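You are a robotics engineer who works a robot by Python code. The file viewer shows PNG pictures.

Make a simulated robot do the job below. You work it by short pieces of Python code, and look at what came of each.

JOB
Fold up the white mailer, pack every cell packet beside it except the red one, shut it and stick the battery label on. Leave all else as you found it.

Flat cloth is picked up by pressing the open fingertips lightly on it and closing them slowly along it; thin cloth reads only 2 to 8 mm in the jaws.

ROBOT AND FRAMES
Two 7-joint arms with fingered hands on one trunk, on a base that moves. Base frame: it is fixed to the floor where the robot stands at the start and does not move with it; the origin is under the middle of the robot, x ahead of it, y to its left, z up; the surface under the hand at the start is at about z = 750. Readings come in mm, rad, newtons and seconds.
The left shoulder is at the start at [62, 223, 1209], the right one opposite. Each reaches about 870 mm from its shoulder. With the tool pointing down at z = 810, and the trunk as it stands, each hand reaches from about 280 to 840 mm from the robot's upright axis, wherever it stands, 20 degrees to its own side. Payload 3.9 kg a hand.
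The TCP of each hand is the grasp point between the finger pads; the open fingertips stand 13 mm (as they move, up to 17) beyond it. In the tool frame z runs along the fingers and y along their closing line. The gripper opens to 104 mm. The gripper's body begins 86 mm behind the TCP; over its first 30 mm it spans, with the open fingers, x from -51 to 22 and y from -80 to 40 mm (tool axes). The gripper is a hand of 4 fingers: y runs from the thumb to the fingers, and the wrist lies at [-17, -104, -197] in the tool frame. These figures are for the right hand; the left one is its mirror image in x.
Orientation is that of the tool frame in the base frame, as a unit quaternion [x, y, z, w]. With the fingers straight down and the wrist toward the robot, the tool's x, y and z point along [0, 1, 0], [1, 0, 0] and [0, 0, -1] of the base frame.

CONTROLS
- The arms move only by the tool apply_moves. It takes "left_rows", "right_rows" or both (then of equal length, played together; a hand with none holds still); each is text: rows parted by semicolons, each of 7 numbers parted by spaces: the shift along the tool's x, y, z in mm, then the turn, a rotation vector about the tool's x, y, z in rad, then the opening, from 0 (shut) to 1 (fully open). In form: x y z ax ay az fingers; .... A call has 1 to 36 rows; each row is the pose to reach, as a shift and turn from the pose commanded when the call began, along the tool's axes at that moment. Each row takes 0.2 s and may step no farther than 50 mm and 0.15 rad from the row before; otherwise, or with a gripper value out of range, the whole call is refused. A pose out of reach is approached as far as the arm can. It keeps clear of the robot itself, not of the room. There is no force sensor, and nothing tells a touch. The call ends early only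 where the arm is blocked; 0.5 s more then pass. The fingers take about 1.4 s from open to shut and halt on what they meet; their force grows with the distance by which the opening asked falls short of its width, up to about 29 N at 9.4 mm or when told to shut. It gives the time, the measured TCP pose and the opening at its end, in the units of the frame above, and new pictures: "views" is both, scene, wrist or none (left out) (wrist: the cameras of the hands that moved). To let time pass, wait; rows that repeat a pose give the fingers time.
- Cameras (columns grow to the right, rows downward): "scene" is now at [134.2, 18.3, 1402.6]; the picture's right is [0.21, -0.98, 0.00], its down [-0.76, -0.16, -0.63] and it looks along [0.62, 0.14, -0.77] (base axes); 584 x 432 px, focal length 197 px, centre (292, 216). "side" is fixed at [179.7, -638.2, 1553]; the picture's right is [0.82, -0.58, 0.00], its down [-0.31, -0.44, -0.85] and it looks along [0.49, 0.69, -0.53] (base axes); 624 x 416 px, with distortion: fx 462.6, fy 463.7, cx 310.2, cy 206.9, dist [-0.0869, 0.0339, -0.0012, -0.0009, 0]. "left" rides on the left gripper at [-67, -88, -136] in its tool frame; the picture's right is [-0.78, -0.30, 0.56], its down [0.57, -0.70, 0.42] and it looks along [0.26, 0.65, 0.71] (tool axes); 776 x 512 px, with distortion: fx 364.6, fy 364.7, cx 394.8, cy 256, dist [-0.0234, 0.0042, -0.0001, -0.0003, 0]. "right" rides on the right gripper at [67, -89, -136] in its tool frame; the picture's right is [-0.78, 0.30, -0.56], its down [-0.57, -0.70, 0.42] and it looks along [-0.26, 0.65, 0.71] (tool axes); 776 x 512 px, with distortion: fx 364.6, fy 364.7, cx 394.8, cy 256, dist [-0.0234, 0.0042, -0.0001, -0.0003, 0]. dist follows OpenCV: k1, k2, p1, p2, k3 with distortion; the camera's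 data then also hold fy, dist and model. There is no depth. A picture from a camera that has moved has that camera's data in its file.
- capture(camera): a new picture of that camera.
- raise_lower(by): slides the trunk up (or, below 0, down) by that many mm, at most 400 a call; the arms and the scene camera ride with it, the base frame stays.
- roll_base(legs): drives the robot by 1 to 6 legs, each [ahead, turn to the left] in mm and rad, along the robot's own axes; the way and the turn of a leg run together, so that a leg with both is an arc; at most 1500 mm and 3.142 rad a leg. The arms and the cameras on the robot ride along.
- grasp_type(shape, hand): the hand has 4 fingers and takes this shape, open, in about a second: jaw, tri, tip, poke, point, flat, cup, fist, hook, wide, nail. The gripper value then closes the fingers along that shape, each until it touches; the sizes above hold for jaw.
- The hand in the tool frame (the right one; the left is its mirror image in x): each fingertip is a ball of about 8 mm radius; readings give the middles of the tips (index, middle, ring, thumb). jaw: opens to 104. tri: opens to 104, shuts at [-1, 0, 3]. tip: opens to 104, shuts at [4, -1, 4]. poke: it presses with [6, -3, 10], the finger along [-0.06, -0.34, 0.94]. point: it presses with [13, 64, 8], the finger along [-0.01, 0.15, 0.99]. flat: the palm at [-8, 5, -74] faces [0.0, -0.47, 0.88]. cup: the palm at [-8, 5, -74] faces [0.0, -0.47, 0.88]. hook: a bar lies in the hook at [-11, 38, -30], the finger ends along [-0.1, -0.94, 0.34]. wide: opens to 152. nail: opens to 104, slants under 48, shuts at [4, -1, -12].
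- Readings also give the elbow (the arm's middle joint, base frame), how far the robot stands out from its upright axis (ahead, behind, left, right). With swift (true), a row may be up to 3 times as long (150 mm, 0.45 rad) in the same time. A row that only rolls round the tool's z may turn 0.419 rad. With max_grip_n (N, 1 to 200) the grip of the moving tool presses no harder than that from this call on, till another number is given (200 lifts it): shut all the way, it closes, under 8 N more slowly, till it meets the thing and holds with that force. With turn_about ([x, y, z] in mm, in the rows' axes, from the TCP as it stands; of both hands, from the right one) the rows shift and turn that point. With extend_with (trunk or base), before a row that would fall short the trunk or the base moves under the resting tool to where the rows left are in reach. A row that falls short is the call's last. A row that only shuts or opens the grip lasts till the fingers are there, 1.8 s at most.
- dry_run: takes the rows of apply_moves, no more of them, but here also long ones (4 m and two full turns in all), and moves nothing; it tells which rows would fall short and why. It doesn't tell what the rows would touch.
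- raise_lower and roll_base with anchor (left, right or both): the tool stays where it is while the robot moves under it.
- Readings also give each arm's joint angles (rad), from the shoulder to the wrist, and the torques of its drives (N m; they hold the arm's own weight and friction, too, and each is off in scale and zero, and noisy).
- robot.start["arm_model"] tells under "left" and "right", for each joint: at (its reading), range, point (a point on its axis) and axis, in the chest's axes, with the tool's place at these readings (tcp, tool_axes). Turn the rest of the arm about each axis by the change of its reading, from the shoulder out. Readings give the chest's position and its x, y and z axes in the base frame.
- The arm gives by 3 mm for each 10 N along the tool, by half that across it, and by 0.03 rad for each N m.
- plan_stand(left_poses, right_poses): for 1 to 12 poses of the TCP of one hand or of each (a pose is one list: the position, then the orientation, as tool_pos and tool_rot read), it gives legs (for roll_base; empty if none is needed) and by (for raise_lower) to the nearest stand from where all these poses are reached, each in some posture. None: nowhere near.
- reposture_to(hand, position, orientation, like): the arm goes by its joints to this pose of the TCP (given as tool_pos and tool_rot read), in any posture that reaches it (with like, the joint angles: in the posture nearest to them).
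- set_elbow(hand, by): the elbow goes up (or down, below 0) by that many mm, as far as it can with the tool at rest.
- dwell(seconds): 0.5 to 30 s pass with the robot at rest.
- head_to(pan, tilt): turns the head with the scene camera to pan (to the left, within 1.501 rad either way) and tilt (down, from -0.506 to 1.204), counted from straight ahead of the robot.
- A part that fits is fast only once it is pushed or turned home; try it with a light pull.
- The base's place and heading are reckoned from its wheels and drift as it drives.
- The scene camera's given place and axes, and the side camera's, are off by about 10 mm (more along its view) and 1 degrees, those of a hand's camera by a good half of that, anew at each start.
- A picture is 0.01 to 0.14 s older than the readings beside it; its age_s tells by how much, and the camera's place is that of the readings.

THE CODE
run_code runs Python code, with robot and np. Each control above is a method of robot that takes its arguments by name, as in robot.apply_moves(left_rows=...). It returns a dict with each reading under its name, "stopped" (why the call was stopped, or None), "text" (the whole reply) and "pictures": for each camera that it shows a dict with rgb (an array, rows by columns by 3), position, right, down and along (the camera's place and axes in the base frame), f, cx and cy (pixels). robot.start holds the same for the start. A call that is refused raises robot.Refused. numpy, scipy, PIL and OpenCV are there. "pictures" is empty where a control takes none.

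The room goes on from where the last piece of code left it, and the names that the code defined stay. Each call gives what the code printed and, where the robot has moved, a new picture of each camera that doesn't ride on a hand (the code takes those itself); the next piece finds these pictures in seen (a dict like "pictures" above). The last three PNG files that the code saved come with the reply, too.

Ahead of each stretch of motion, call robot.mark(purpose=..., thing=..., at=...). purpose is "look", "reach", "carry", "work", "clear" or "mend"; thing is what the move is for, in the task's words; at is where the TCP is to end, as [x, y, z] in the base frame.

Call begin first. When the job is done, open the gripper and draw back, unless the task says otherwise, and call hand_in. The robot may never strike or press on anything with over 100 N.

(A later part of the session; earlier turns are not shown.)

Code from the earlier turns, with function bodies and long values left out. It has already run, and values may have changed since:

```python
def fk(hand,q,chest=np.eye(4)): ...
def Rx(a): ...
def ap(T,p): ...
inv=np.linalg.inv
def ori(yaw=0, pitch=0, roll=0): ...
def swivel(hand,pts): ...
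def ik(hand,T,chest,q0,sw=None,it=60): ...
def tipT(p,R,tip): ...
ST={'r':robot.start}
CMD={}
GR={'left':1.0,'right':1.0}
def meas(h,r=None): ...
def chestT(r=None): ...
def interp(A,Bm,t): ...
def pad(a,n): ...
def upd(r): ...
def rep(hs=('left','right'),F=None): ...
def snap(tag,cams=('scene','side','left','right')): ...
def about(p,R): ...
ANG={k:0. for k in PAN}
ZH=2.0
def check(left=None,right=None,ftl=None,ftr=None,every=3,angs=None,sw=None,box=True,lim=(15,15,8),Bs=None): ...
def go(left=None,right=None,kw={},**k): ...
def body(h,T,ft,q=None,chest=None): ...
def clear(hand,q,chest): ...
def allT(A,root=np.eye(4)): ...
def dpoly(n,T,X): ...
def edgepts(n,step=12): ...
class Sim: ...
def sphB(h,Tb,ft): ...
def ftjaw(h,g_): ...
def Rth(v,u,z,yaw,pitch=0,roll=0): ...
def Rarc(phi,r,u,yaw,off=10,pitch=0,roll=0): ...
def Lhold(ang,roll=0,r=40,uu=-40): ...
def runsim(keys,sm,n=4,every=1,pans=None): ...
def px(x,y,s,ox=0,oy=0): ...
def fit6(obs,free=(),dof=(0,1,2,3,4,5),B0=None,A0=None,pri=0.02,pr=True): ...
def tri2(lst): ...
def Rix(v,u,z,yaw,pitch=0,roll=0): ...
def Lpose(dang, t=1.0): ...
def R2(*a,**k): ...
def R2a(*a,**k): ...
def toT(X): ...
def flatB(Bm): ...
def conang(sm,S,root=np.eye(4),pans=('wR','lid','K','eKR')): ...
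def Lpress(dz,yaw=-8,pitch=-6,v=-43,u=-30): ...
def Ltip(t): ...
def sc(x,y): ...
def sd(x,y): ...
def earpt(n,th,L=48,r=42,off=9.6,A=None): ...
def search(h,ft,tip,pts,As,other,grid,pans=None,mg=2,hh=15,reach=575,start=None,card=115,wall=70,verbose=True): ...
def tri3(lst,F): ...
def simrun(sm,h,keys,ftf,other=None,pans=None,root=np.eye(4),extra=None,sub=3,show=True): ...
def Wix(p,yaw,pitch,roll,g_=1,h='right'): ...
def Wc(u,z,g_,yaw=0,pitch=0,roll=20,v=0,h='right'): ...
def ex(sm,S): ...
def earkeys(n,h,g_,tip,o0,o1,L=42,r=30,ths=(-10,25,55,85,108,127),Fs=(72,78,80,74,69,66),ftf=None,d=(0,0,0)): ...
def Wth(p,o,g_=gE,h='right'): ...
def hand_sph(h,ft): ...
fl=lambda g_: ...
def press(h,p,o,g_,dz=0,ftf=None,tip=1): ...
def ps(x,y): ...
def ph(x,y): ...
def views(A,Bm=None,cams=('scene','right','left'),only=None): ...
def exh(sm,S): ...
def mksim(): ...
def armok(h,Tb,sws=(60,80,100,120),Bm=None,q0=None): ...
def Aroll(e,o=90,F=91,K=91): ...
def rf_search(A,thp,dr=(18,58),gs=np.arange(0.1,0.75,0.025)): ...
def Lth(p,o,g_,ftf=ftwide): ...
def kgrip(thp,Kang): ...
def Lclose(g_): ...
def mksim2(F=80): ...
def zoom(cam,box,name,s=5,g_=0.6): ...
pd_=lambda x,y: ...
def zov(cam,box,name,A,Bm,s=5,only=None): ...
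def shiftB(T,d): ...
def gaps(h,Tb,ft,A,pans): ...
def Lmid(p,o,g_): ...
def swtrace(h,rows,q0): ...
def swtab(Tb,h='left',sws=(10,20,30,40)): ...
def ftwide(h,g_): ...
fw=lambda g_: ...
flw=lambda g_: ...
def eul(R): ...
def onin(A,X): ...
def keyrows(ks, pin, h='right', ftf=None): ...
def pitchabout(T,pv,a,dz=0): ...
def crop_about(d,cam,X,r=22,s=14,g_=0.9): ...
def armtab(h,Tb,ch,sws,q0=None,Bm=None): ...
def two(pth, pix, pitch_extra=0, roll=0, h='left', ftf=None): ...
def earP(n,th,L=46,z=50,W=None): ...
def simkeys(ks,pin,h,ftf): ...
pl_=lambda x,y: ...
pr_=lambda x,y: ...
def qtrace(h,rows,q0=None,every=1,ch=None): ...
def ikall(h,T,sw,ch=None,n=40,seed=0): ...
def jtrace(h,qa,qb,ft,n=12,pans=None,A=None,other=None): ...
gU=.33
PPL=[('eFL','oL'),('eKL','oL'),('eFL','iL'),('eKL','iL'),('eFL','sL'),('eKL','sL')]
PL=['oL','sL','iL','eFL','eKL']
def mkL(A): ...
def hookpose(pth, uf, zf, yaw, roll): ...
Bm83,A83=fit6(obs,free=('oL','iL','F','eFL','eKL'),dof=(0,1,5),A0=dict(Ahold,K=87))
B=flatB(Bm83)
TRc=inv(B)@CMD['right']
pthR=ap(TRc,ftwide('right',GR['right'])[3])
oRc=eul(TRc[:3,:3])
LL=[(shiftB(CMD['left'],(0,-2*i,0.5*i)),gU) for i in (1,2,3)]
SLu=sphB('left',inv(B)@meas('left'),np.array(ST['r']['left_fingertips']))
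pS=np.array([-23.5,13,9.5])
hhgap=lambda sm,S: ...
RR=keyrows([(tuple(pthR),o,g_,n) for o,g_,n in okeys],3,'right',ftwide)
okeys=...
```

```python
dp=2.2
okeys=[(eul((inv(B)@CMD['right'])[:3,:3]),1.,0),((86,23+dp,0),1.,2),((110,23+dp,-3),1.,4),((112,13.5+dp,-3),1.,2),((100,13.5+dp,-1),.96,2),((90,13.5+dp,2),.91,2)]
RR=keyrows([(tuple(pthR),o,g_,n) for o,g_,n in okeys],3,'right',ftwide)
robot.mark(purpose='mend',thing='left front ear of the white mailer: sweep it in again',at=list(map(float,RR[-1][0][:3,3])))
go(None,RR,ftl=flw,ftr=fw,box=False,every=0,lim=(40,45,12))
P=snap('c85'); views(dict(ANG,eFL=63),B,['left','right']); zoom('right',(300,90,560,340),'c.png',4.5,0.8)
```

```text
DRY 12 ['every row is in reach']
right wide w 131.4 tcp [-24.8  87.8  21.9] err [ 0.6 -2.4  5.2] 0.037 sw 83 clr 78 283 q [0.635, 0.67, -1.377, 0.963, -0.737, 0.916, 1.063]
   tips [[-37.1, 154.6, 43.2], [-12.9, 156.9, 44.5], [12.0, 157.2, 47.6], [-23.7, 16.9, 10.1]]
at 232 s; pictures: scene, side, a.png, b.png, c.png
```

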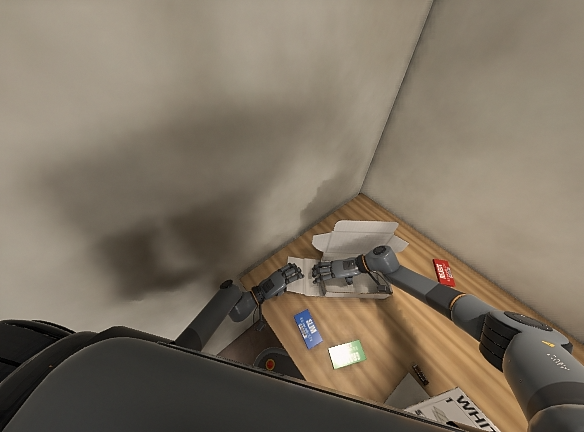

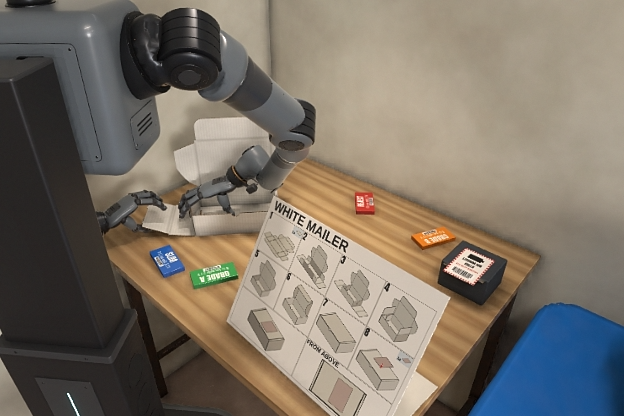

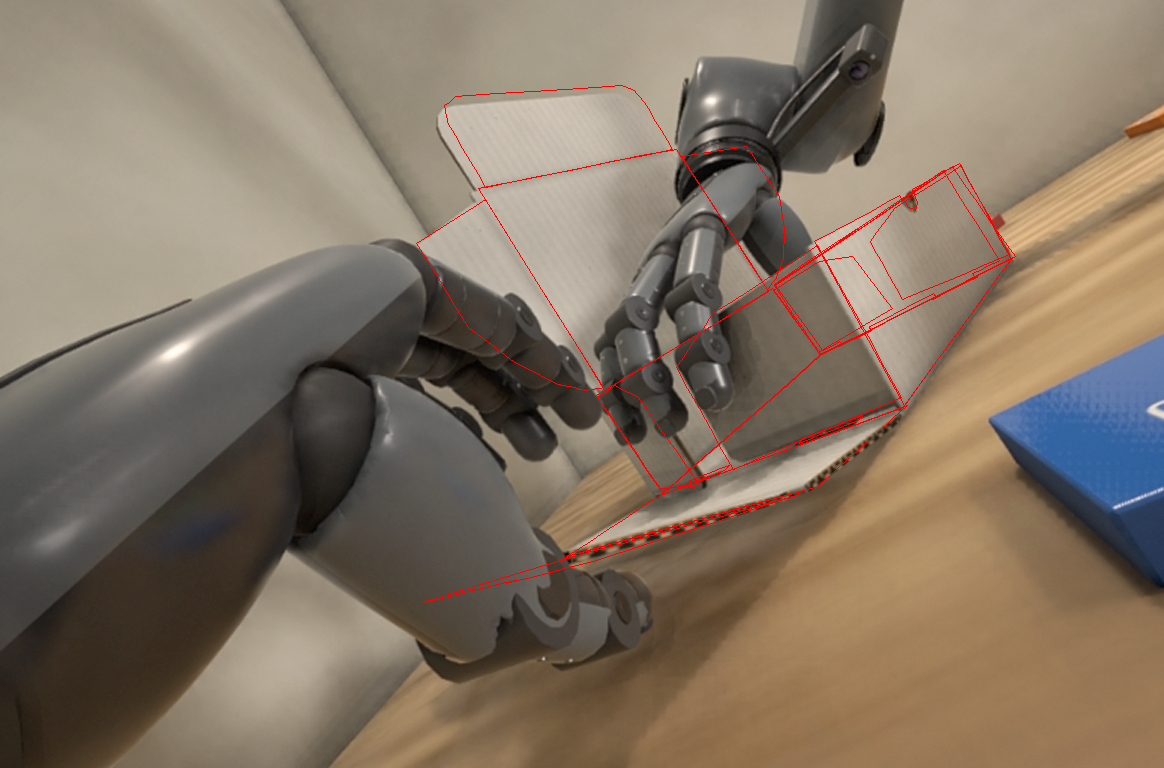

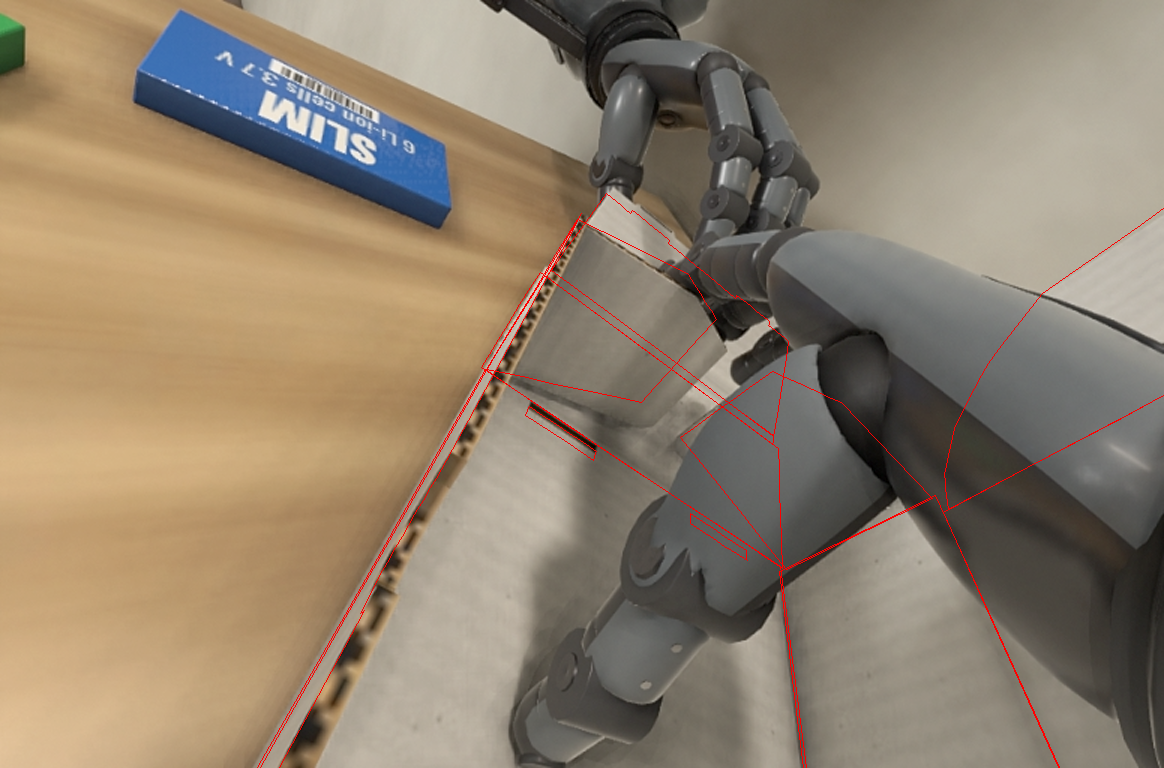

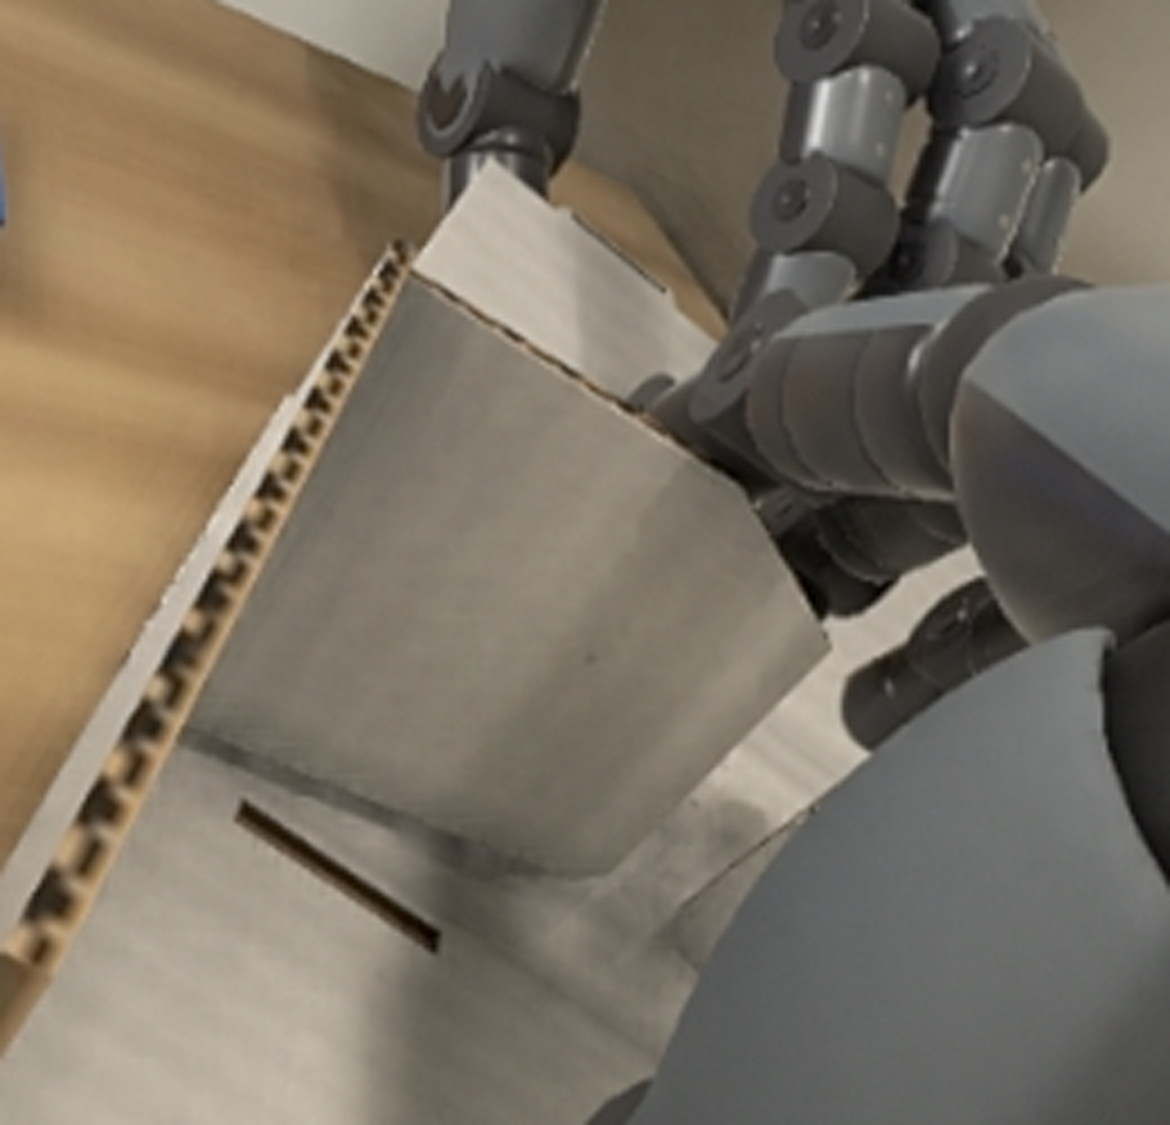

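```python
pS=np.array([-23.5,15,9.8])
def wristgap(Tb,g_,sw,h='right',pans=('sR','oR','F','wR','lid')):
    q,e=ik(h,B@Tb,chestT(),ST['r'][h+'_joint angles'],sw); bd=body(h,B@Tb,ftwide(h,g_),q,chestT()); X=ap(inv(B),bd[0][:,:3]); Ts=allT(ANG)
    gp={p:(dpoly(p,Ts[p],X)[0]-bd[0][:,3]-1.25) for p in pans}; k=min(gp,key=lambda p:gp[p].min())
    return f"sw{sw} e{e:.0f} {k} {gp[k].min():.0f}({int(gp[k].argmin())}) c{clear(h,q,chestT())[0]:.0f}"
for g_ in (.6,.45,.2,.05):
  for pit in (20,28,36,44):
    for yw,ro in ((86,3),(86,15)):
      Tb=tipT(pS,ori(yw,pit,ro),ftwide('right',g_)[3]); S=sphB('right',Tb,ftwide('right',g_))
      print(g_,pit,ro,'mid',S[19,:3].round(),'umax%.0f'%(S[:,1]+S[:,3]).max(),' | '.join(wristgap(Tb,g_,s_) for s_ in (80,100,120)))
```

```text
0.6 20 3 mid [ -4. 117.  45.] umax125 sw80 e0 sR 22(75) c65 | sw100 e0 wR 23(77) c108 | sw120 e0 wR 20(77) c147
0.6 20 15 mid [  3. 116.  41.] umax125 sw80 e0 lid -9(77) c75 | sw100 e0 lid -11(77) c104 | sw120 e0 lid -12(77) c134
0.6 28 3 mid [ -3. 111.  59.] umax119 sw80 e0 sR 10(75) c58 | sw100 e0 wR 13(77) c95 | sw120 e0 wR 11(77) c130
0.6 28 15 mid [  7. 110.  55.] umax119 sw80 e0 wR -14(77) c74 | sw100 e0 wR -15(77) c93 | sw120 e0 wR -16(77) c115
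0.6 36 3 mid [ -3. 103.  71.] umax112 sw80 e0 sR 4(75) c53 | sw100 e0 wR 5(77) c79 | sw120 e0 wR 4(77) c107
0.6 36 15 mid [  9. 102.  67.] umax111 sw80 e23 wR -22(77) c84 | sw100 e28 wR -23(77) c89 | sw120 e40 wR -24(77) c96
0.6 44 3 mid [-3. 93. 83.] umax102 sw80 e0 sR -5(79) c62 | sw100 e0 sR -5(79) c70 | sw120 e0 sR -5(79) c80
0.6 44 15 mid [12. 92. 79.] umax101 sw80 e141 wR -21(77) c84 | sw100 e145 wR -22(77) c87 | sw120 e148 wR -23(77) c89
0.45 20 3 mid [-5. 95. 37.] umax106 sw80 e0 sR 21(75) c64 | sw100 e0 wR 19(77) c105 | sw120 e0 wR 16(77) c142
0.45 20 15 mid [-0. 95. 34.] umax105 sw80 e0 wR -10(77) c74 | sw100 e0 wR -12(77) c101 | sw120 e0 wR -13(77) c129
0.45 28 3 mid [-5. 90. 48.] umax99 sw80 e0 wR 12(77) c56 | sw100 e0 wR 10(77) c90 | sw120 e0 wR 8(77) c124
0.45 28 15 mid [ 2. 90. 44.] umax99 sw80 e0 wR -17(77) c76 | sw100 e0 wR -18(77) c90 | sw120 e0 wR -19(77) c108
0.45 36 3 mid [-5. 84. 58.] umax93 sw80 e0 wR 4(77) c53 | sw100 e0 wR 3(77) c75 | sw120 e0 wR 2(77) c98
0.45 36 15 mid [ 5. 84. 54.] umax92 sw80 e97 wR -30(77) c87 | sw100 e103 wR -31(77) c91 | sw120 e110 wR -32(77) c96
0.45 44 3 mid [-5. 77. 68.] umax86 sw80 e74 sR -8(55) c70 | sw100 e79 sR -8(55) c74 | sw120 e85 sR -8(55) c78
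0.45 44 15 mid [ 7. 76. 63.] umax85 sw80 e156 sR -15(55) c81 | sw100 e159 sR -15(55) c83 | sw120 e161 sR -15(55) c85
0.2 20 3 mid [-9. 59. 24.] umax79 sw80 e0 wR 15(77) c61 | sw100 e0 wR 12(77) c99 | sw120 e0 wR 10(77) c136
0.2 20 15 mid [-6. 59. 21.] umax79 sw80 e0 wR -16(77) c75 | sw100 e0 wR -17(77) c96 | sw120 e0 wR -19(77) c120
0.2 28 3 mid [-8. 57. 30.] umax71 sw80 e0 wR 5(77) c54 | sw100 e0 wR 4(77) c83 | sw120 e0 wR 2(77) c112
0.2 28 15 mid [-4. 56. 27.] umax70 sw80 e3 wR -23(77) c83 | sw100 e9 wR -24(77) c89 | sw120 e27 wR -27(77) c98
0.2 36 3 mid [-8. 53. 36.] umax63 sw80 e0 sR -7(79) c61 | sw100 e0 sR -7(79) c70 | sw120 e0 sR -7(79) c83
0.2 36 15 mid [-3. 53. 33.] umax62 sw80 e157 wR -20(77) c85 | sw100 e163 wR -22(77) c89 | sw120 e168 wR -24(77) c91
0.2 44 3 mid [-8. 49. 41.] umax58 sw80 e143 sR -23(55) c70 | sw100 e146 sR -23(55) c73 | sw120 e149 sR -23(55) c75
0.2 44 15 mid [-2. 49. 38.] umax58 sw80 e171 sR -29(55) c76 | sw100 e173 sR -29(55) c78 | sw120 e174 sR -29(55) c79
0.05 20 3 mid [-11.  38.  17.] umax61 sw80 e0 wR 10(77) c60 | sw100 e0 wR 8(77) c95 | sw120 e0 wR 6(77) c130
0.05 20 15 mid [-9. 38. 14.] umax61 sw80 e0 wR -20(77) c77 | sw100 e0 wR -21(77) c93 | sw120 e0 wR -22(77) c114
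0.05 28 3 mid [-10.  36.  20.] umax54 sw80 e0 wR 3(77) c55 | sw100 e0 wR 2(77) c78 | sw120 e0 wR 0(77) c104
0.05 28 15 mid [-9. 36. 17.] umax53 sw80 e85 wR -35(77) c86 | sw100 e92 wR -36(77) c92 | sw120 e100 wR -37(77) c98
0.05 36 3 mid [-10.  35.  23.] umax46 sw80 e56 sR -13(55) c69 | sw100 e61 sR -13(55) c74 | sw120 e69 sR -13(55) c79
0.05 36 15 mid [-8. 35. 20.] umax45 sw80 e176 sR -19(55) c83 | sw100 e182 sR -19(55) c86 | sw120 e185 sR -19(55) c88
0.05 44 3 mid [-10.  33.  26.] umax42 sw80 e158 sR -28(55) c68 | sw100 e161 sR -28(55) c70 | sw120 e163 sR -28(55) c72
0.05 44 15 mid [-7. 32. 23.] umax42 sw80 e156 sR -30(55) c75 | sw100 e160 sR -30(55) c76 | sw120 e191 sR -30(55) c73
at 232 s; pictures: none, as the robot has not moved
```

```python
obs=[(P,'right','floor',(-55,112),ph(531,405)),(P,'right','floor',(-24,112),ph(595,448)),(P,'right','F',(-146,116),ph(585,219)),(P,'right','iL',(-70,266),ph(612,189)),(P,'right','eFL',(-129,186),ph(725,350)),
 (P,'left','floor',(-76,118),ph(900,412)),(P,'left','floor',(-76,-118),ph(1013,259)),(P,'left','eKL',(79,186),ph(704,486)),(P,'left','iL',(-70,266),ph(580,556)),(P,'left','F',(-146,116),ph(808,248)),(P,'left','oL',(-77,190),ph(808,488))]
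Bm85,A85=fit6(obs,free=('oL','iL','F','eFL','eKL'),dof=(0,1,5),A0=dict(ANG,eFL=75))
B=flatB(Bm85); ANG.update({k:A85[k] for k in ('oL','iL','F','eFL','eKL')}); rep()
TRc=inv(B)@CMD['right']; pthR=ap(TRc,ftwide('right',GR['right'])[3]); TLc=inv(B)@CMD['left']; pthL=ap(TLc,ftwide('left',gU)[3]); oLc=eul(TLc[:3,:3]); print(pthR,eul(TRc[:3,:3]),pthL,oLc)
pS=pthR+[1,2,6.8]
def sim2(sm,LL,RR,pans=PL,dzR=6.8,sub=3,L0=None,R0_=None,show=True):
    n=max(len(LL),len(RR)); LL=pad(LL,n); RR=pad(RR,n); pl=L0 or (CMD['left'],GR['left']); pr=R0_ or (CMD['right'],GR['right'])
    for i in range(n):
        for t in np.arange(1,sub+1)/sub:
            SL_=sphB('left',inv(B)@interp(pl[0],LL[i][0],t),ftwide('left',pl[1]+(LL[i][1]-pl[1])*t))
            TR_=inv(B)@interp(pr[0],RR[i][0],t); fr=ftwide('right',pr[1]+(RR[i][1]-pr[1])*t); th_=ap(TR_,fr[3])
            if dzR and th_[2]<10: TR_=about(th_,Rx(-dp))@TR_; TR_[:3,3]+=[1,1,10-th_[2]]
            SR_=sphB('right',TR_,fr); sm.step(np.vstack([SL_,SR_]),pans=pans)
        pl,pr=LL[i],RR[i]; Ts=allT(sm.A); e=ap(Ts['iL'],np.array([[0,265.5,ZH]]))[0]
        hh=(np.linalg.norm(SL_[:,None,:3]-SR_[None,:,:3],axis=2)-SL_[:,None,3]-SR_[None,:,3]).min()
        gr=min((dpoly(p,Ts[p],SR_[:,:3])[0]-SR_[:,3]-1.25).min() for p in ('oL','iL'))
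        gf=min((dpoly(p,Ts[p],SL_[:30,:3])[0]-SL_[:30,3]-1.25).min() for p in ('oL','iL','wL'))
        if show: print(i,'Lth',SL_[39,:3].round(),'Lmid',SL_[19,:3].round(),'Rmid',SR_[19,:3].round(),'end',e[1:].round(),'hh%.0f gR%.0f gLf%.0f'%(hh,gr,gf),sm.txt())
    return sm
okeys=[(eul(TRc[:3,:3]),.91,0),((87,15.7,2),.88,1),((86.5,16.2,2),.78,1),((86,17.2,2),.69,1),((86,19,2),.62,1)]
RH=keyrows([(tuple(pthR),o,g_,n) for o,g_,n in okeys],3,'right',ftwide)
ksD=[(tuple(pthL),oLc,gU,0),((-40,238,22),(-56,50,-3),.38,1),((-39,228,40),(-57,48,-4),.44,1),((-37,212,60),(-60,46,-4),.5,2),((-35,186,76),(-63,45,-5),.55,2)]
LD=[(CMD['left'],gU)]*3+keyrows(ksD,3,'left',ftwide)
okeys2=[((86,19,2),.62,0),((86,27,0),.52,2),((86,31,-2),.42,2),((86,31,-2),.3,2),((86,28,-2),.2,2)]
RR2=keyrows([(tuple(pthR),o,g_,n) for o,g_,n in okeys2],3,'right',ftwide)
smL=Sim(ANG,dict(eFL=50,eKL=62),PL,pp=PPL)
sim2(smL,LD,RH); print('release'); sim2(smL,[LD[-1]],RR2,L0=LD[-1],R0_=RH[-1]);
```

```text
pose [ 0.1  2.9  0.   0.   0.  -0.1] {'oL': 7.4, 'iL': 6.9, 'F': 86.7, 'eFL': 76.3, 'eKL': 67.7} res [-1.4  1.   0.4  1.9  2.1 -2.8 -0.9 -0.8  1.9 -0.7  1.  -0.6 -0.3 -0.7 -1.4 -1.9 -1.1  0.3 -1.1 -0.4  1.4 -0.4]
left wide w 49.9 tcp [-30.9 228.8  41.6] err [ 0.4 -0.1 -1. ] 0.004 sw 17 clr 427 58 q [-0.328, 0.215, -0.239, 1.478, 2.244, -0.742, -2.19]
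   tips [[-24.3, 204.0, 65.7], [-8.0, 217.1, 63.9], [7.7, 231.8, 65.8], [-42.6, 242.1, 12.9]]
right wide w 131.4 tcp [-25.1  84.9  21.9] err [ 0.7 -2.4  5.2] 0.037 sw 83 clr 78 283 q [0.635, 0.67, -1.377, 0.963, -0.737, 0.916, 1.063]
   tips [[-37.4, 151.7, 43.2], [-13.2, 154.0, 44.5], [11.7, 154.3, 47.6], [-23.8, 13.9, 10.1]]
[-25.2  10.8   3. ] (np.float64(90.1), np.float64(15.7), np.float64(2.0)) [-43.6 243.7  14. ] (np.float64(-54.7), np.float64(52.0), np.float64(-3.0))
0 Lth [-44. 244.  14.] Lmid [ -8. 217.  66.] Rmid [ -5. 159.  43.] end [259.  43.] hh36 gR25 gLf24 oL=9 sL=8 iL=7 eFL=68 eKL=68 | iL<34@(-65,276,-9) 0.2N; eFL<63@(-145,173,-7) 0.3N; eKL<84@(140,182,-7) 0.1N
1 Lth [-44. 244.  14.] Lmid [ -8. 217.  66.] Rmid [ -4. 144.  41.] end [259.  43.] hh51 gR25 gLf24 oL=9 sL=8 iL=7 eFL=85 eKL=82 | iL<34@(-65,276,-9) 0.2N; eFL<63@(-142,168,-10) 0.4N; eKL<84@(139,176,-10) 0.2N
2 Lth [-44. 244.  14.] Lmid [ -8. 217.  66.] Rmid [ -4. 129.  39.] end [259.  43.] hh63 gR26 gLf24 oL=9 sL=8 iL=7 eFL=98 eKL=94 | iL<34@(-65,276,-9) 0.2N; eFL<63@(-142,167,-10) 0.5N; eKL<84@(138,173,-10) 0.3N
3 Lth [-40. 238.  22.] Lmid [ -1. 205.  78.] Rmid [ -5. 118.  40.] end [253.  57.] hh63 gR28 gLf27 oL=13 sL=10 iL=9 eFL=106 eKL=103 | iL<34@(-59,272,-13) 0.2N; eFL<63@(-143,167,-10) 0.6N; eKL<84@(139,174,-10) 0.4N
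4 Lth [-39. 228.  40.] Lmid [  5. 188. 101.] Rmid [ -5. 118.  40.] end [241.  77.] hh50 gR27 gLf35 oL=19 sL=13 iL=12 eFL=106 eKL=103 | iL<34@(-56,270,-13) 0.2N; eFL<63@(-143,167,-10) 0.6N; eKL<84@(139,174,-10) 0.4N
5 Lth [-38. 220.  50.] Lmid [  7. 175. 113.] Rmid [ -5. 118.  40.] end [232.  88.] hh43 gR26 gLf40 oL=23 sL=15 iL=14 eFL=106 eKL=103 | iL<34@(-53,269,-13) 0.2N; eFL<63@(-143,167,-10) 0.6N; eKL<84@(139,174,-10) 0.4N
6 Lth [-37. 212.  60.] Lmid [ 10. 163. 125.] Rmid [ -5. 118.  40.] end [222.  97.] hh41 gR25 gLf39 oL=26 sL=18 iL=17 eFL=106 eKL=103 | iL<34@(-51,269,-13) 0.3N; eFL<63@(-143,167,-10) 0.6N; eKL<84@(139,174,-10) 0.4N
7 Lth [-36. 199.  68.] Lmid [ 11. 146. 135.] Rmid [ -5. 118.  40.] end [212. 112.] hh38 gR21 gLf35 oL=38 sL=13 iL=11 eFL=106 eKL=103 | iL<39@(-36,221,-10) 0.4N; eFL<63@(-143,167,-10) 0.6N; eKL<84@(139,174,-10) 0.4N
8 Lth [-35. 186.  76.] Lmid [ 13. 129. 145.] Rmid [ -5. 118.  40.] end [196. 125.] hh35 gR16 gLf34 oL=48 sL=11 iL=8 eFL=106 eKL=103 | iL<39@(-35,217,-10) 0.5N; eFL<63@(-143,167,-10) 0.6N; eKL<84@(139,174,-10) 0.4N
release
0 Lth [-35. 186.  76.] Lmid [ 13. 129. 145.] Rmid [ -6. 109.  45.] end [196. 125.] hh39 gR26 gLf34 oL=48 sL=11 iL=8 eFL=114 eKL=109 | iL<39@(-35,217,-10) 0.5N; eFL<64@(-141,167,-10) 0.6N; eKL<85@(137,177,-10) 0.4N
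1 Lth [-35. 186.  76.] Lmid [ 13. 129. 145.] Rmid [-7. 99. 49.] end [196. 125.] hh42 gR35 gLf34 oL=48 sL=11 iL=8 eFL=122 eKL=116 | iL<39@(-35,217,-10) 0.5N; eFL<64@(-144,169,-9) 0.8N; eKL<86@(135,181,-9) 0.4N
2 Lth [-35. 186.  76.] Lmid [ 13. 129. 145.] Rmid [-9. 91. 49.] end [196. 125.] hh46 gR41 gLf34 oL=48 sL=11 iL=8 eFL=129 eKL=121 | iL<39@(-35,217,-10) 0.5N; eFL<65@(-137,169,-10) 0.7N; eKL<87@(129,186,-9) 0.4N
3 Lth [-35. 186.  76.] Lmid [ 13. 129. 145.] Rmid [-10.  83.  48.] end [196. 125.] hh50 gR46 gLf34 oL=48 sL=11 iL=8 eFL=136 eKL=125 | iL<39@(-35,217,-10) 0.5N; eFL<65@(-136,173,-10) 0.6N; eKL<88@(123,190,-8) 0.5N
4 Lth [-35. 186.  76.] Lmid [ 13. 129. 145.] Rmid [-10.  75.  44.] end [196. 125.] hh57 gR49 gLf34 oL=48 sL=11 iL=8 eFL=140 eKL=125 | iL<39@(-35,217,-10) 0.5N; eFL<64@(-139,178,-9) 0.7N; eKL<87@(124,196,-2) 1.7N
5 Lth [-35. 186.  76.] Lmid [ 13. 129. 145.] Rmid [-11.  67.  39.] end [196. 125.] hh64 gR53 gLf34 oL=48 sL=11 iL=9 eFL=145 eKL=85 | iL<39@(-35,217,-10) 0.5N; eFL<64@(-135,182,-10) 0.6N
6 Lth [-35. 186.  76.] Lmid [ 13. 129. 145.] Rmid [-11.  61.  35.] end [196. 125.] hh70 gR55 gLf34 oL=48 sL=11 iL=9 eFL=147 eKL=85 | iL<39@(-35,217,-10) 0.5N; eFL<64@(-130,185,-10) 4.9N
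7 Lth [-35. 186.  76.] Lmid [ 13. 129. 145.] Rmid [-11.  54.  30.] end [196. 125.] hh75 gR59 gLf34 oL=48 sL=11 iL=9 eFL=148 eKL=85 | iL<39@(-35,217,-10) 0.5N; eFL<64@(-125,189,-9) 10.4N
at 232 s; pictures: none, as the robot has not moved
```

```python
okeys2=[((86,19,2),.62,0),((84.5,27,1),.65,2),((83.5,35.5,-1),.675,2),((83.5,35.5,-1),.56,1),((85,33,-2),.42,1),((86,29,-3),.28,1),((86,26,-3),.18,1)]
RR2=keyrows([(tuple(pthR),o,g_,n) for o,g_,n in okeys2],3,'right',ftwide)
smL=Sim(ANG,dict(eFL=50,eKL=62),PL,pp=PPL)
sim2(smL,LD,RH,show=False); sim2(smL,[LD[-1]],RR2,L0=LD[-1],R0_=RH[-1])
q=qtrace('right',RH+RR2,every=2)
for T_,g_ in RR2:
    TR_=inv(B)@T_; th_=ap(TR_,ftwide('right',g_)[3]); TR_=about(th_,Rx(-dp))@TR_; TR_[:3,3]+=[1,1,10-th_[2]]
    print(round(g_,2),' | '.join(wristgap(TR_,g_,s_) for s_ in (75,90,105)))
qtrace('left',LD,every=3);
```

```text
0 Lth [-35. 186.  76.] Lmid [ 13. 129. 145.] Rmid [ -3. 118.  48.] end [196. 125.] hh34 gR21 gLf34 oL=48 sL=11 iL=8 eFL=105 eKL=103 | iL<39@(-35,217,-10) 0.5N; eFL<64@(-143,168,-9) 0.6N; eKL<85@(140,174,-9) 0.4N
1 Lth [-35. 186.  76.] Lmid [ 13. 129. 145.] Rmid [ -2. 117.  57.] end [196. 125.] hh32 gR27 gLf34 oL=48 sL=11 iL=8 eFL=103 eKL=104 | iL<39@(-35,217,-10) 0.5N; eFL<65@(-144,169,-9) 0.6N; eKL<87@(136,173,-9) 0.4N
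2 Lth [-35. 186.  76.] Lmid [ 13. 129. 145.] Rmid [ -3. 114.  66.] end [196. 125.] hh29 gR35 gLf34 oL=48 sL=11 iL=8 eFL=102 eKL=104 | iL<39@(-35,217,-10) 0.5N; eFL<67@(-141,168,-9) 0.6N; eKL<88@(140,173,-8) 0.4N
3 Lth [-35. 186.  76.] Lmid [ 13. 129. 145.] Rmid [ -3. 112.  75.] end [196. 125.] hh27 gR42 gLf34 oL=48 sL=11 iL=9 eFL=100 eKL=85 | iL<39@(-35,217,-10) 0.5N; eFL<68@(-144,168,-7) 0.6N
4 Lth [-35. 186.  76.] Lmid [ 13. 129. 145.] Rmid [-5. 97. 65.] end [196. 125.] hh37 gR47 gLf34 oL=48 sL=11 iL=9 eFL=119 eKL=85 | iL<39@(-35,217,-10) 0.5N; eFL<67@(-140,170,-9) 0.6N
5 Lth [-35. 186.  76.] Lmid [ 13. 129. 145.] Rmid [-9. 81. 51.] end [196. 125.] hh51 gR49 gLf34 oL=48 sL=11 iL=9 eFL=136 eKL=85 | iL<39@(-35,217,-10) 0.5N; eFL<65@(-138,175,-10) 0.6N
6 Lth [-35. 186.  76.] Lmid [ 13. 129. 145.] Rmid [-11.  65.  36.] end [196. 125.] hh66 gR52 gLf34 oL=48 sL=11 iL=9 eFL=146 eKL=85 | iL<39@(-35,217,-10) 0.5N; eFL<64@(-131,182,-10) 2.0N
7 Lth [-35. 186.  76.] Lmid [ 13. 129. 145.] Rmid [-11.  52.  27.] end [196. 125.] hh76 gR60 gLf34 oL=48 sL=11 iL=9 eFL=149 eKL=85 | iL<39@(-35,217,-10) 0.5N; eFL<63@(-130,188,-9) 12.6N
1 e0 sw82 card70 wall296 elbw536 [0.6, 0.67, -1.34, 0.93, -0.68, 0.93, 1.03]
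3 e0 sw81 card66 wall310 elbw540 [0.58, 0.67, -1.31, 0.88, -0.64, 1.0, 0.97]
5 e0 sw78 card51 wall326 elbw541 [0.53, 0.63, -1.24, 0.81, -0.54, 1.11, 0.85]
7 e0 sw74 card36 wall342 elbw535 [0.5, 0.58, -1.19, 0.69, -0.45, 1.25, 0.73]
9 e0 sw74 card37 wall350 elbw528 [0.51, 0.56, -1.22, 0.62, -0.46, 1.28, 0.69]
11 e0 sw79 card47 wall351 elbw540 [0.52, 0.62, -1.24, 0.7, -0.53, 1.17, 0.72]
0.64 sw75 e0 sR 20(75) c54 | sw90 e0 sR 24(75) c87 | sw105 e0 wR 27(77) c118
0.65 sw75 e0 sR 14(75) c50 | sw90 e0 sR 18(75) c82 | sw105 e0 sR 23(75) c111
0.66 sw75 e0 sR 9(75) c46 | sw90 e0 sR 12(75) c76 | sw105 e0 oR 16(75) c104
0.68 sw75 e0 oR 4(75) c42 | sw90 e0 oR 6(75) c69 | sw105 e0 oR 10(75) c96
0.56 sw75 e0 oR 6(75) c41 | sw90 e0 oR 7(75) c67 | sw105 e0 oR 10(75) c93
0.42 sw75 e0 oR 11(75) c42 | sw90 e0 oR 13(75) c68 | sw105 e0 oR 15(75) c94
0.28 sw75 e0 sR 18(75) c44 | sw90 e0 F 19(56) c71 | sw105 e0 F 19(56) c98
0.18 sw75 e0 sR 21(79) c46 | sw90 e0 sR 21(79) c74 | sw105 e0 wR 20(77) c102
2 e0 sw17 card427 wall57 elbw181 [-0.33, 0.21, -0.24, 1.47, 2.24, -0.74, -2.19]
5 e0 sw27 card428 wall74 elbw133 [-0.26, 0.4, -0.44, 1.71, 2.13, -0.45, -1.88]
8 e0 sw38 card417 wall74 elbw74 [-0.08, 0.54, -0.65, 1.8, 2.05, -0.26, -1.63]
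at 232 s; pictures: none, as the robot has not moved
```

```python
ksD=[(tuple(pthL),oLc,gU,0),((-40,238,22),(-58,47,-3),.38,1),((-39,228,40),(-62,42,-4),.44,1),((-37,212,60),(-68,38,-4),.52,2),((-35,186,76),(-73,37,-5),.58,2)]
LD=[(CMD['left'],gU)]*3+keyrows(ksD,3,'left',ftwide)
ksD2=[ksD[-1],((-33,163,84),(-75,38,-5),.6,1),((-31,137,86),(-76,40,-5),.58,2),((-30,124,90),(-76,42,-6),.52,1),((-30,112,96),(-76,43,-6),.46,1),((-30,104,94),(-76,42,-6),.42,1)]
LD2=keyrows(ksD2,3,'left',ftwide)
qtrace('left',LD+LD2,every=2)
q5,_=ik('left',CMD['left'],chestT(),ST['r']['left_joint angles'],3); print('from sw3',q5.round(2)); qtrace('left',LD+LD2,q0=q5,every=2)
okeys2=[((86,19,2),.62,0),((85,27,1),.65,2),((84,35.5,-1),.675,2),((78,35.5,-1),.675,1),((78,35.5,-1),.56,1),((81,33,-2),.42,1),((84,29,-3),.28,1),((86,26,-3),.18,1)]
RR2=keyrows([(tuple(pthR),o,g_,n) for o,g_,n in okeys2],3,'right',ftwide)
smL=Sim(ANG,dict(eFL=50,eKL=62),PL,pp=PPL)
sim2(smL,LD,RH); sim2(smL,[LD[-1]],RR2,L0=LD[-1],R0_=RH[-1]); sim2(smL,LD2,[RR2[-1]],L0=LD[-1],R0_=RR2[-1]);
```

```text
1 e0 sw17 card427 wall57 elbw181 [-0.33, 0.21, -0.24, 1.47, 2.24, -0.74, -2.19]
3 e0 sw25 card436 wall59 elbw150 [-0.28, 0.33, -0.36, 1.58, 2.16, -0.59, -2.01]
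5 e0 sw45 card439 wall63 elbw63 [-0.08, 0.6, -0.66, 1.76, 2.0, -0.3, -1.58]
7 e0 sw59 card434 wall5 elbw5 [0.15, 0.73, -0.89, 1.81, 1.93, -0.17, -1.33]
9 e0 sw62 card417 wall-16 elbw-16 [0.31, 0.71, -1.02, 1.79, 1.91, -0.13, -1.21]
11 e0 sw55 card404 wall3 elbw3 [0.29, 0.62, -0.97, 1.74, 1.92, -0.19, -1.27]
13 e0 sw47 card394 wall27 elbw27 [0.23, 0.53, -0.88, 1.7, 1.94, -0.26, -1.36]
14 e0 sw49 card389 wall22 elbw22 [0.27, 0.53, -0.93, 1.68, 1.92, -0.23, -1.32]
from sw3 [-0.4  0.1 -0.1  1.5  2.  -0.8 -2.1]
1 e0 sw3 card429 wall64 elbw219 [-0.37, 0.06, -0.1, 1.5, 2.0, -0.85, -2.09]
3 e0 sw10 card436 wall67 elbw199 [-0.35, 0.15, -0.21, 1.6, 1.88, -0.72, -1.89]
5 e0 sw21 card439 wall73 elbw146 [-0.25, 0.33, -0.43, 1.77, 1.59, -0.55, -1.44]
7 e0 sw24 card434 wall67 elbw122 [-0.16, 0.37, -0.52, 1.81, 1.43, -0.56, -1.21]
9 e0 sw22 card417 wall76 elbw114 [-0.07, 0.33, -0.57, 1.78, 1.37, -0.59, -1.12]
11 e0 sw19 card404 wall88 elbw118 [-0.03, 0.28, -0.59, 1.73, 1.41, -0.59, -1.18]
13 e0 sw17 card394 wall100 elbw125 [-0.02, 0.24, -0.58, 1.7, 1.49, -0.58, -1.25]
14 e0 sw17 card389 wall104 elbw125 [-0.01, 0.23, -0.6, 1.68, 1.45, -0.57, -1.22]
0 Lth [-44. 244.  14.] Lmid [ -8. 217.  66.] Rmid [ -5. 159.  43.] end [259.  43.] hh36 gR25 gLf24 oL=9 sL=8 iL=7 eFL=68 eKL=68 | iL<34@(-65,276,-9) 0.2N; eFL<63@(-145,173,-7) 0.3N; eKL<84@(140,182,-7) 0.1N
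1 Lth [-44. 244.  14.] Lmid [ -8. 217.  66.] Rmid [ -4. 144.  41.] end [259.  43.] hh51 gR25 gLf24 oL=9 sL=8 iL=7 eFL=85 eKL=82 | iL<34@(-65,276,-9) 0.2N; eFL<63@(-142,168,-10) 0.4N; eKL<84@(139,176,-10) 0.2N
2 Lth [-44. 244.  14.] Lmid [ -8. 217.  66.] Rmid [ -4. 129.  39.] end [259.  43.] hh63 gR26 gLf24 oL=9 sL=8 iL=7 eFL=98 eKL=94 | iL<34@(-65,276,-9) 0.2N; eFL<63@(-142,167,-10) 0.5N; eKL<84@(138,173,-10) 0.3N
3 Lth [-40. 238.  22.] Lmid [ -1. 201.  75.] Rmid [ -5. 118.  40.] end [252.  58.] hh60 gR28 gLf26 oL=13 sL=10 iL=9 eFL=106 eKL=103 | iL<34@(-58,272,-13) 0.2N; eFL<63@(-143,167,-10) 0.6N; eKL<84@(139,174,-10) 0.4N
4 Lth [-39. 228.  40.] Lmid [  4. 179.  94.] Rmid [ -5. 118.  40.] end [239.  80.] hh42 gR27 gLf36 oL=20 sL=14 iL=13 eFL=106 eKL=103 | iL<34@(-52,270,-13) 0.2N; eFL<63@(-143,167,-10) 0.6N; eKL<84@(139,174,-10) 0.4N
5 Lth [-38. 220.  50.] Lmid [  5. 163. 106.] Rmid [ -5. 118.  40.] end [229.  91.] hh31 gR26 gLf43 oL=23 sL=16 iL=15 eFL=106 eKL=103 | iL<34@(-48,269,-13) 0.2N; eFL<63@(-143,167,-10) 0.6N; eKL<84@(139,174,-10) 0.4N
6 Lth [-37. 212.  60.] Lmid [  6. 146. 117.] Rmid [ -5. 118.  40.] end [218. 100.] hh27 gR25 gLf39 oL=27 sL=19 iL=18 eFL=106 eKL=103 | iL<34@(-45,270,-13) 0.3N; eFL<63@(-143,167,-10) 0.6N; eKL<84@(139,174,-10) 0.4N
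7 Lth [-36. 199.  68.] Lmid [  6. 128. 127.] Rmid [ -5. 118.  40.] end [206. 113.] hh24 gR22 gLf39 oL=35 sL=18 iL=16 eFL=106 eKL=103 | iL<34@(-42,265,-13) 0.3N; eFL<63@(-143,167,-10) 0.6N; eKL<84@(139,174,-10) 0.4N
8 Lth [-35. 186.  76.] Lmid [  6. 109. 137.] Rmid [ -5. 118.  40.] end [193. 125.] hh21 gR16 gLf39 oL=47 sL=13 iL=11 eFL=106 eKL=103 | iL<39@(-35,217,-10) 0.5N; eFL<63@(-143,167,-10) 0.6N; eKL<84@(139,174,-10) 0.4N
0 Lth [-35. 186.  76.] Lmid [  6. 109. 137.] Rmid [ -4. 118.  48.] end [193. 125.] hh20 gR22 gLf39 oL=47 sL=13 iL=11 eFL=106 eKL=103 | iL<39@(-35,217,-10) 0.5N; eFL<64@(-143,168,-9) 0.6N; eKL<85@(140,174,-9) 0.4N
1 Lth [-35. 186.  76.] Lmid [  6. 109. 137.] Rmid [ -3. 117.  57.] end [193. 125.] hh18 gR28 gLf39 oL=47 sL=13 iL=11 eFL=104 eKL=103 | iL<39@(-35,217,-10) 0.5N; eFL<65@(-144,168,-9) 0.6N; eKL<87@(136,173,-9) 0.4N
2 Lth [-35. 186.  76.] Lmid [  6. 109. 137.] Rmid [ -4. 115.  66.] end [193. 125.] hh16 gR35 gLf39 oL=47 sL=13 iL=11 eFL=103 eKL=103 | iL<39@(-35,217,-10) 0.5N; eFL<66@(-146,168,-7) 0.7N; eKL<88@(140,174,-8) 0.4N
3 Lth [-35. 186.  76.] Lmid [  6. 109. 137.] Rmid [ -4. 112.  75.] end [193. 125.] hh12 gR43 gLf39 oL=47 sL=13 iL=11 eFL=101 eKL=85 | iL<39@(-35,217,-10) 0.5N; eFL<68@(-144,167,-8) 0.6N
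4 Lth [-35. 186.  76.] Lmid [  6. 109. 137.] Rmid [  6. 109.  75.] end [193. 125.] hh14 gR43 gLf39 oL=47 sL=13 iL=11 eFL=85 eKL=85 | iL<39@(-35,217,-10) 0.5N
5 Lth [-35. 186.  76.] Lmid [  6. 109. 137.] Rmid [ 3. 95. 65.] end [193. 125.] hh24 gR47 gLf39 oL=47 sL=13 iL=11 eFL=85 eKL=85 | iL<39@(-35,217,-10) 0.5N
6 Lth [-35. 186.  76.] Lmid [  6. 109. 137.] Rmid [-4. 80. 51.] end [193. 125.] hh36 gR49 gLf39 oL=47 sL=13 iL=11 eFL=85 eKL=85 | iL<39@(-35,217,-10) 0.5N
7 Lth [-35. 186.  76.] Lmid [  6. 109. 137.] Rmid [-9. 65. 36.] end [193. 125.] hh49 gR52 gLf39 oL=47 sL=13 iL=11 eFL=85 eKL=85 | iL<39@(-35,217,-10) 0.5N
8 Lth [-35. 186.  76.] Lmid [  6. 109. 137.] Rmid [-11.  52.  27.] end [193. 125.] hh58 gR60 gLf39 oL=47 sL=13 iL=11 eFL=85 eKL=85 | iL<39@(-35,217,-10) 0.5N
0 Lth [-33. 163.  84.] Lmid [  6.  83. 148.] Rmid [-11.  52.  27.] end [162. 141.] hh46 gR60 gLf40 oL=64 sL=11 iL=7 eFL=87 eKL=87 | iL<39@(-33,209,-10) 0.6N
1 Lth [-32. 150.  85.] Lmid [  5.  72. 150.] Rmid [-11.  52.  27.] end [143. 146.] hh39 gR60 gLf35 oL=73 sL=9 iL=5 eFL=88 eKL=88 | iL<39@(-32,205,-10) 0.7N
2 Lth [-31. 137.  86.] Lmid [  5.  61. 151.] Rmid [-11.  52.  27.] end [123. 149.] hh32 gR55 gLf32 oL=82 sL=8 iL=4 eFL=89 eKL=89 | iL<39@(-31,202,-10) 0.7N
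3 Lth [-30. 124.  90.] Lmid [  5.  58. 152.] Rmid [-11.  52.  27.] end [ 98. 147.] hh30 gR46 gLf20 oL=90 sL=10 iL=6 eFL=90 eKL=90 | iL<39@(-30,204,-9) 0.8N
4 Lth [-30. 112.  96.] Lmid [  2.  53. 153.] Rmid [-11.  52.  27.] end [ 67. 129.] hh28 gR31 gLf13 oL=90 sL=26 iL=18 eFL=90 eKL=90 | iL<39@(-30,210,-9) 1.4N
5 Lth [-30. 104.  94.] Lmid [  1.  48. 146.] Rmid [-11.  52.  27.] end [ 52. 110.] hh20 gR6 gLf25 oL=90 sL=39 iL=24 eFL=90 eKL=90 | iL<39@(-30,212,-9) 1.6N
at 232 s; pictures: none, as the robot has not moved
```

```python
ksD=[(tuple(pthL),oLc,gU,0),((-40,238,22),(-58,50,-3),.38,1),((-39,228,40),(-62,48,-4),.44,1),((-37,212,60),(-67,46,-4),.5,2),((-35,184,77),(-72,44,-5),.55,2)]
LD=[(CMD['left'],gU)]*3+keyrows(ksD,3,'left',ftwide)
robot.mark(purpose='work',thing='left side wall of the white mailer: fold it up against the ears',at=list(map(float,LD[-1][0][:3,3])))
upd(robot.set_elbow(hand='left',by=-25)); upd(robot.set_elbow(hand='right',by=45)); rep()
q=qtrace('left',LD,every=2); qtrace('right',RH+RR2,every=3)
if swivel('left',fk('left',q,chestT())[1])<30:
    go(LD,RH,ftl=flw,ftr=fw,box=False,every=0,lim=(50,45,12))
P=snap('c86'); views(dict(ANG,oL=49,sL=11,iL=9,eFL=106,eKL=103),B,['scene','left','right'])
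```

```text
left wide w 50.4 tcp [-30.4 229.3  41.4] err [ 0.9  0.4 -1.2] 0.005 sw 16 clr 427 57 q [-0.328, 0.213, -0.239, 1.478, 2.244, -0.742, -2.19]
   tips [[-23.7, 204.6, 65.5], [-7.5, 217.7, 63.7], [8.2, 232.4, 65.6], [-41.6, 243.6, 12.9]]
right wide w 138.3 tcp [-25.6  91.7  21.3] err [0.2 4.5 4.6] 0.019 sw 106 clr 128 281 q [0.867, 0.696, -1.861, 1.049, -0.171, 0.794, 0.82]
   tips [[-38.5, 162.9, 48.7], [-14.1, 164.4, 47.5], [12.3, 162.9, 50.9], [-24.7, 16.7, 9.9]]
1 e0 sw16 card427 wall57 elbw180 [-0.33, 0.22, -0.24, 1.49, 2.24, -0.74, -2.19]
3 e0 sw22 card436 wall55 elbw159 [-0.29, 0.29, -0.31, 1.55, 2.2, -0.66, -2.08]
5 e0 sw33 card440 wall60 elbw111 [-0.2, 0.44, -0.47, 1.69, 2.11, -0.52, -1.83]
7 e0 sw40 card436 wall72 elbw72 [-0.08, 0.53, -0.6, 1.75, 2.04, -0.43, -1.64]
8 e0 sw43 card431 wall52 elbw52 [0.0, 0.57, -0.68, 1.76, 2.0, -0.39, -1.54]
2 e0 sw106 card122 wall303 elbw518 [0.82, 0.74, -1.82, 1.04, -0.12, 0.83, 0.79]
5 e0 sw104 card100 wall325 elbw525 [0.74, 0.71, -1.74, 0.92, -0.03, 1.01, 0.67]
8 e0 sw100 card76 wall350 elbw545 [0.64, 0.72, -1.64, 0.92, 0.08, 1.07, 0.56]
11 e0 sw104 card85 wall354 elbw533 [0.68, 0.7, -1.71, 0.83, 0.01, 1.09, 0.55]
12 e0 sw105 card91 wall351 elbw530 [0.71, 0.71, -1.74, 0.83, -0.02, 1.07, 0.56]
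at 234 s; pictures: scene, side, a.png, b.png, c.png
```

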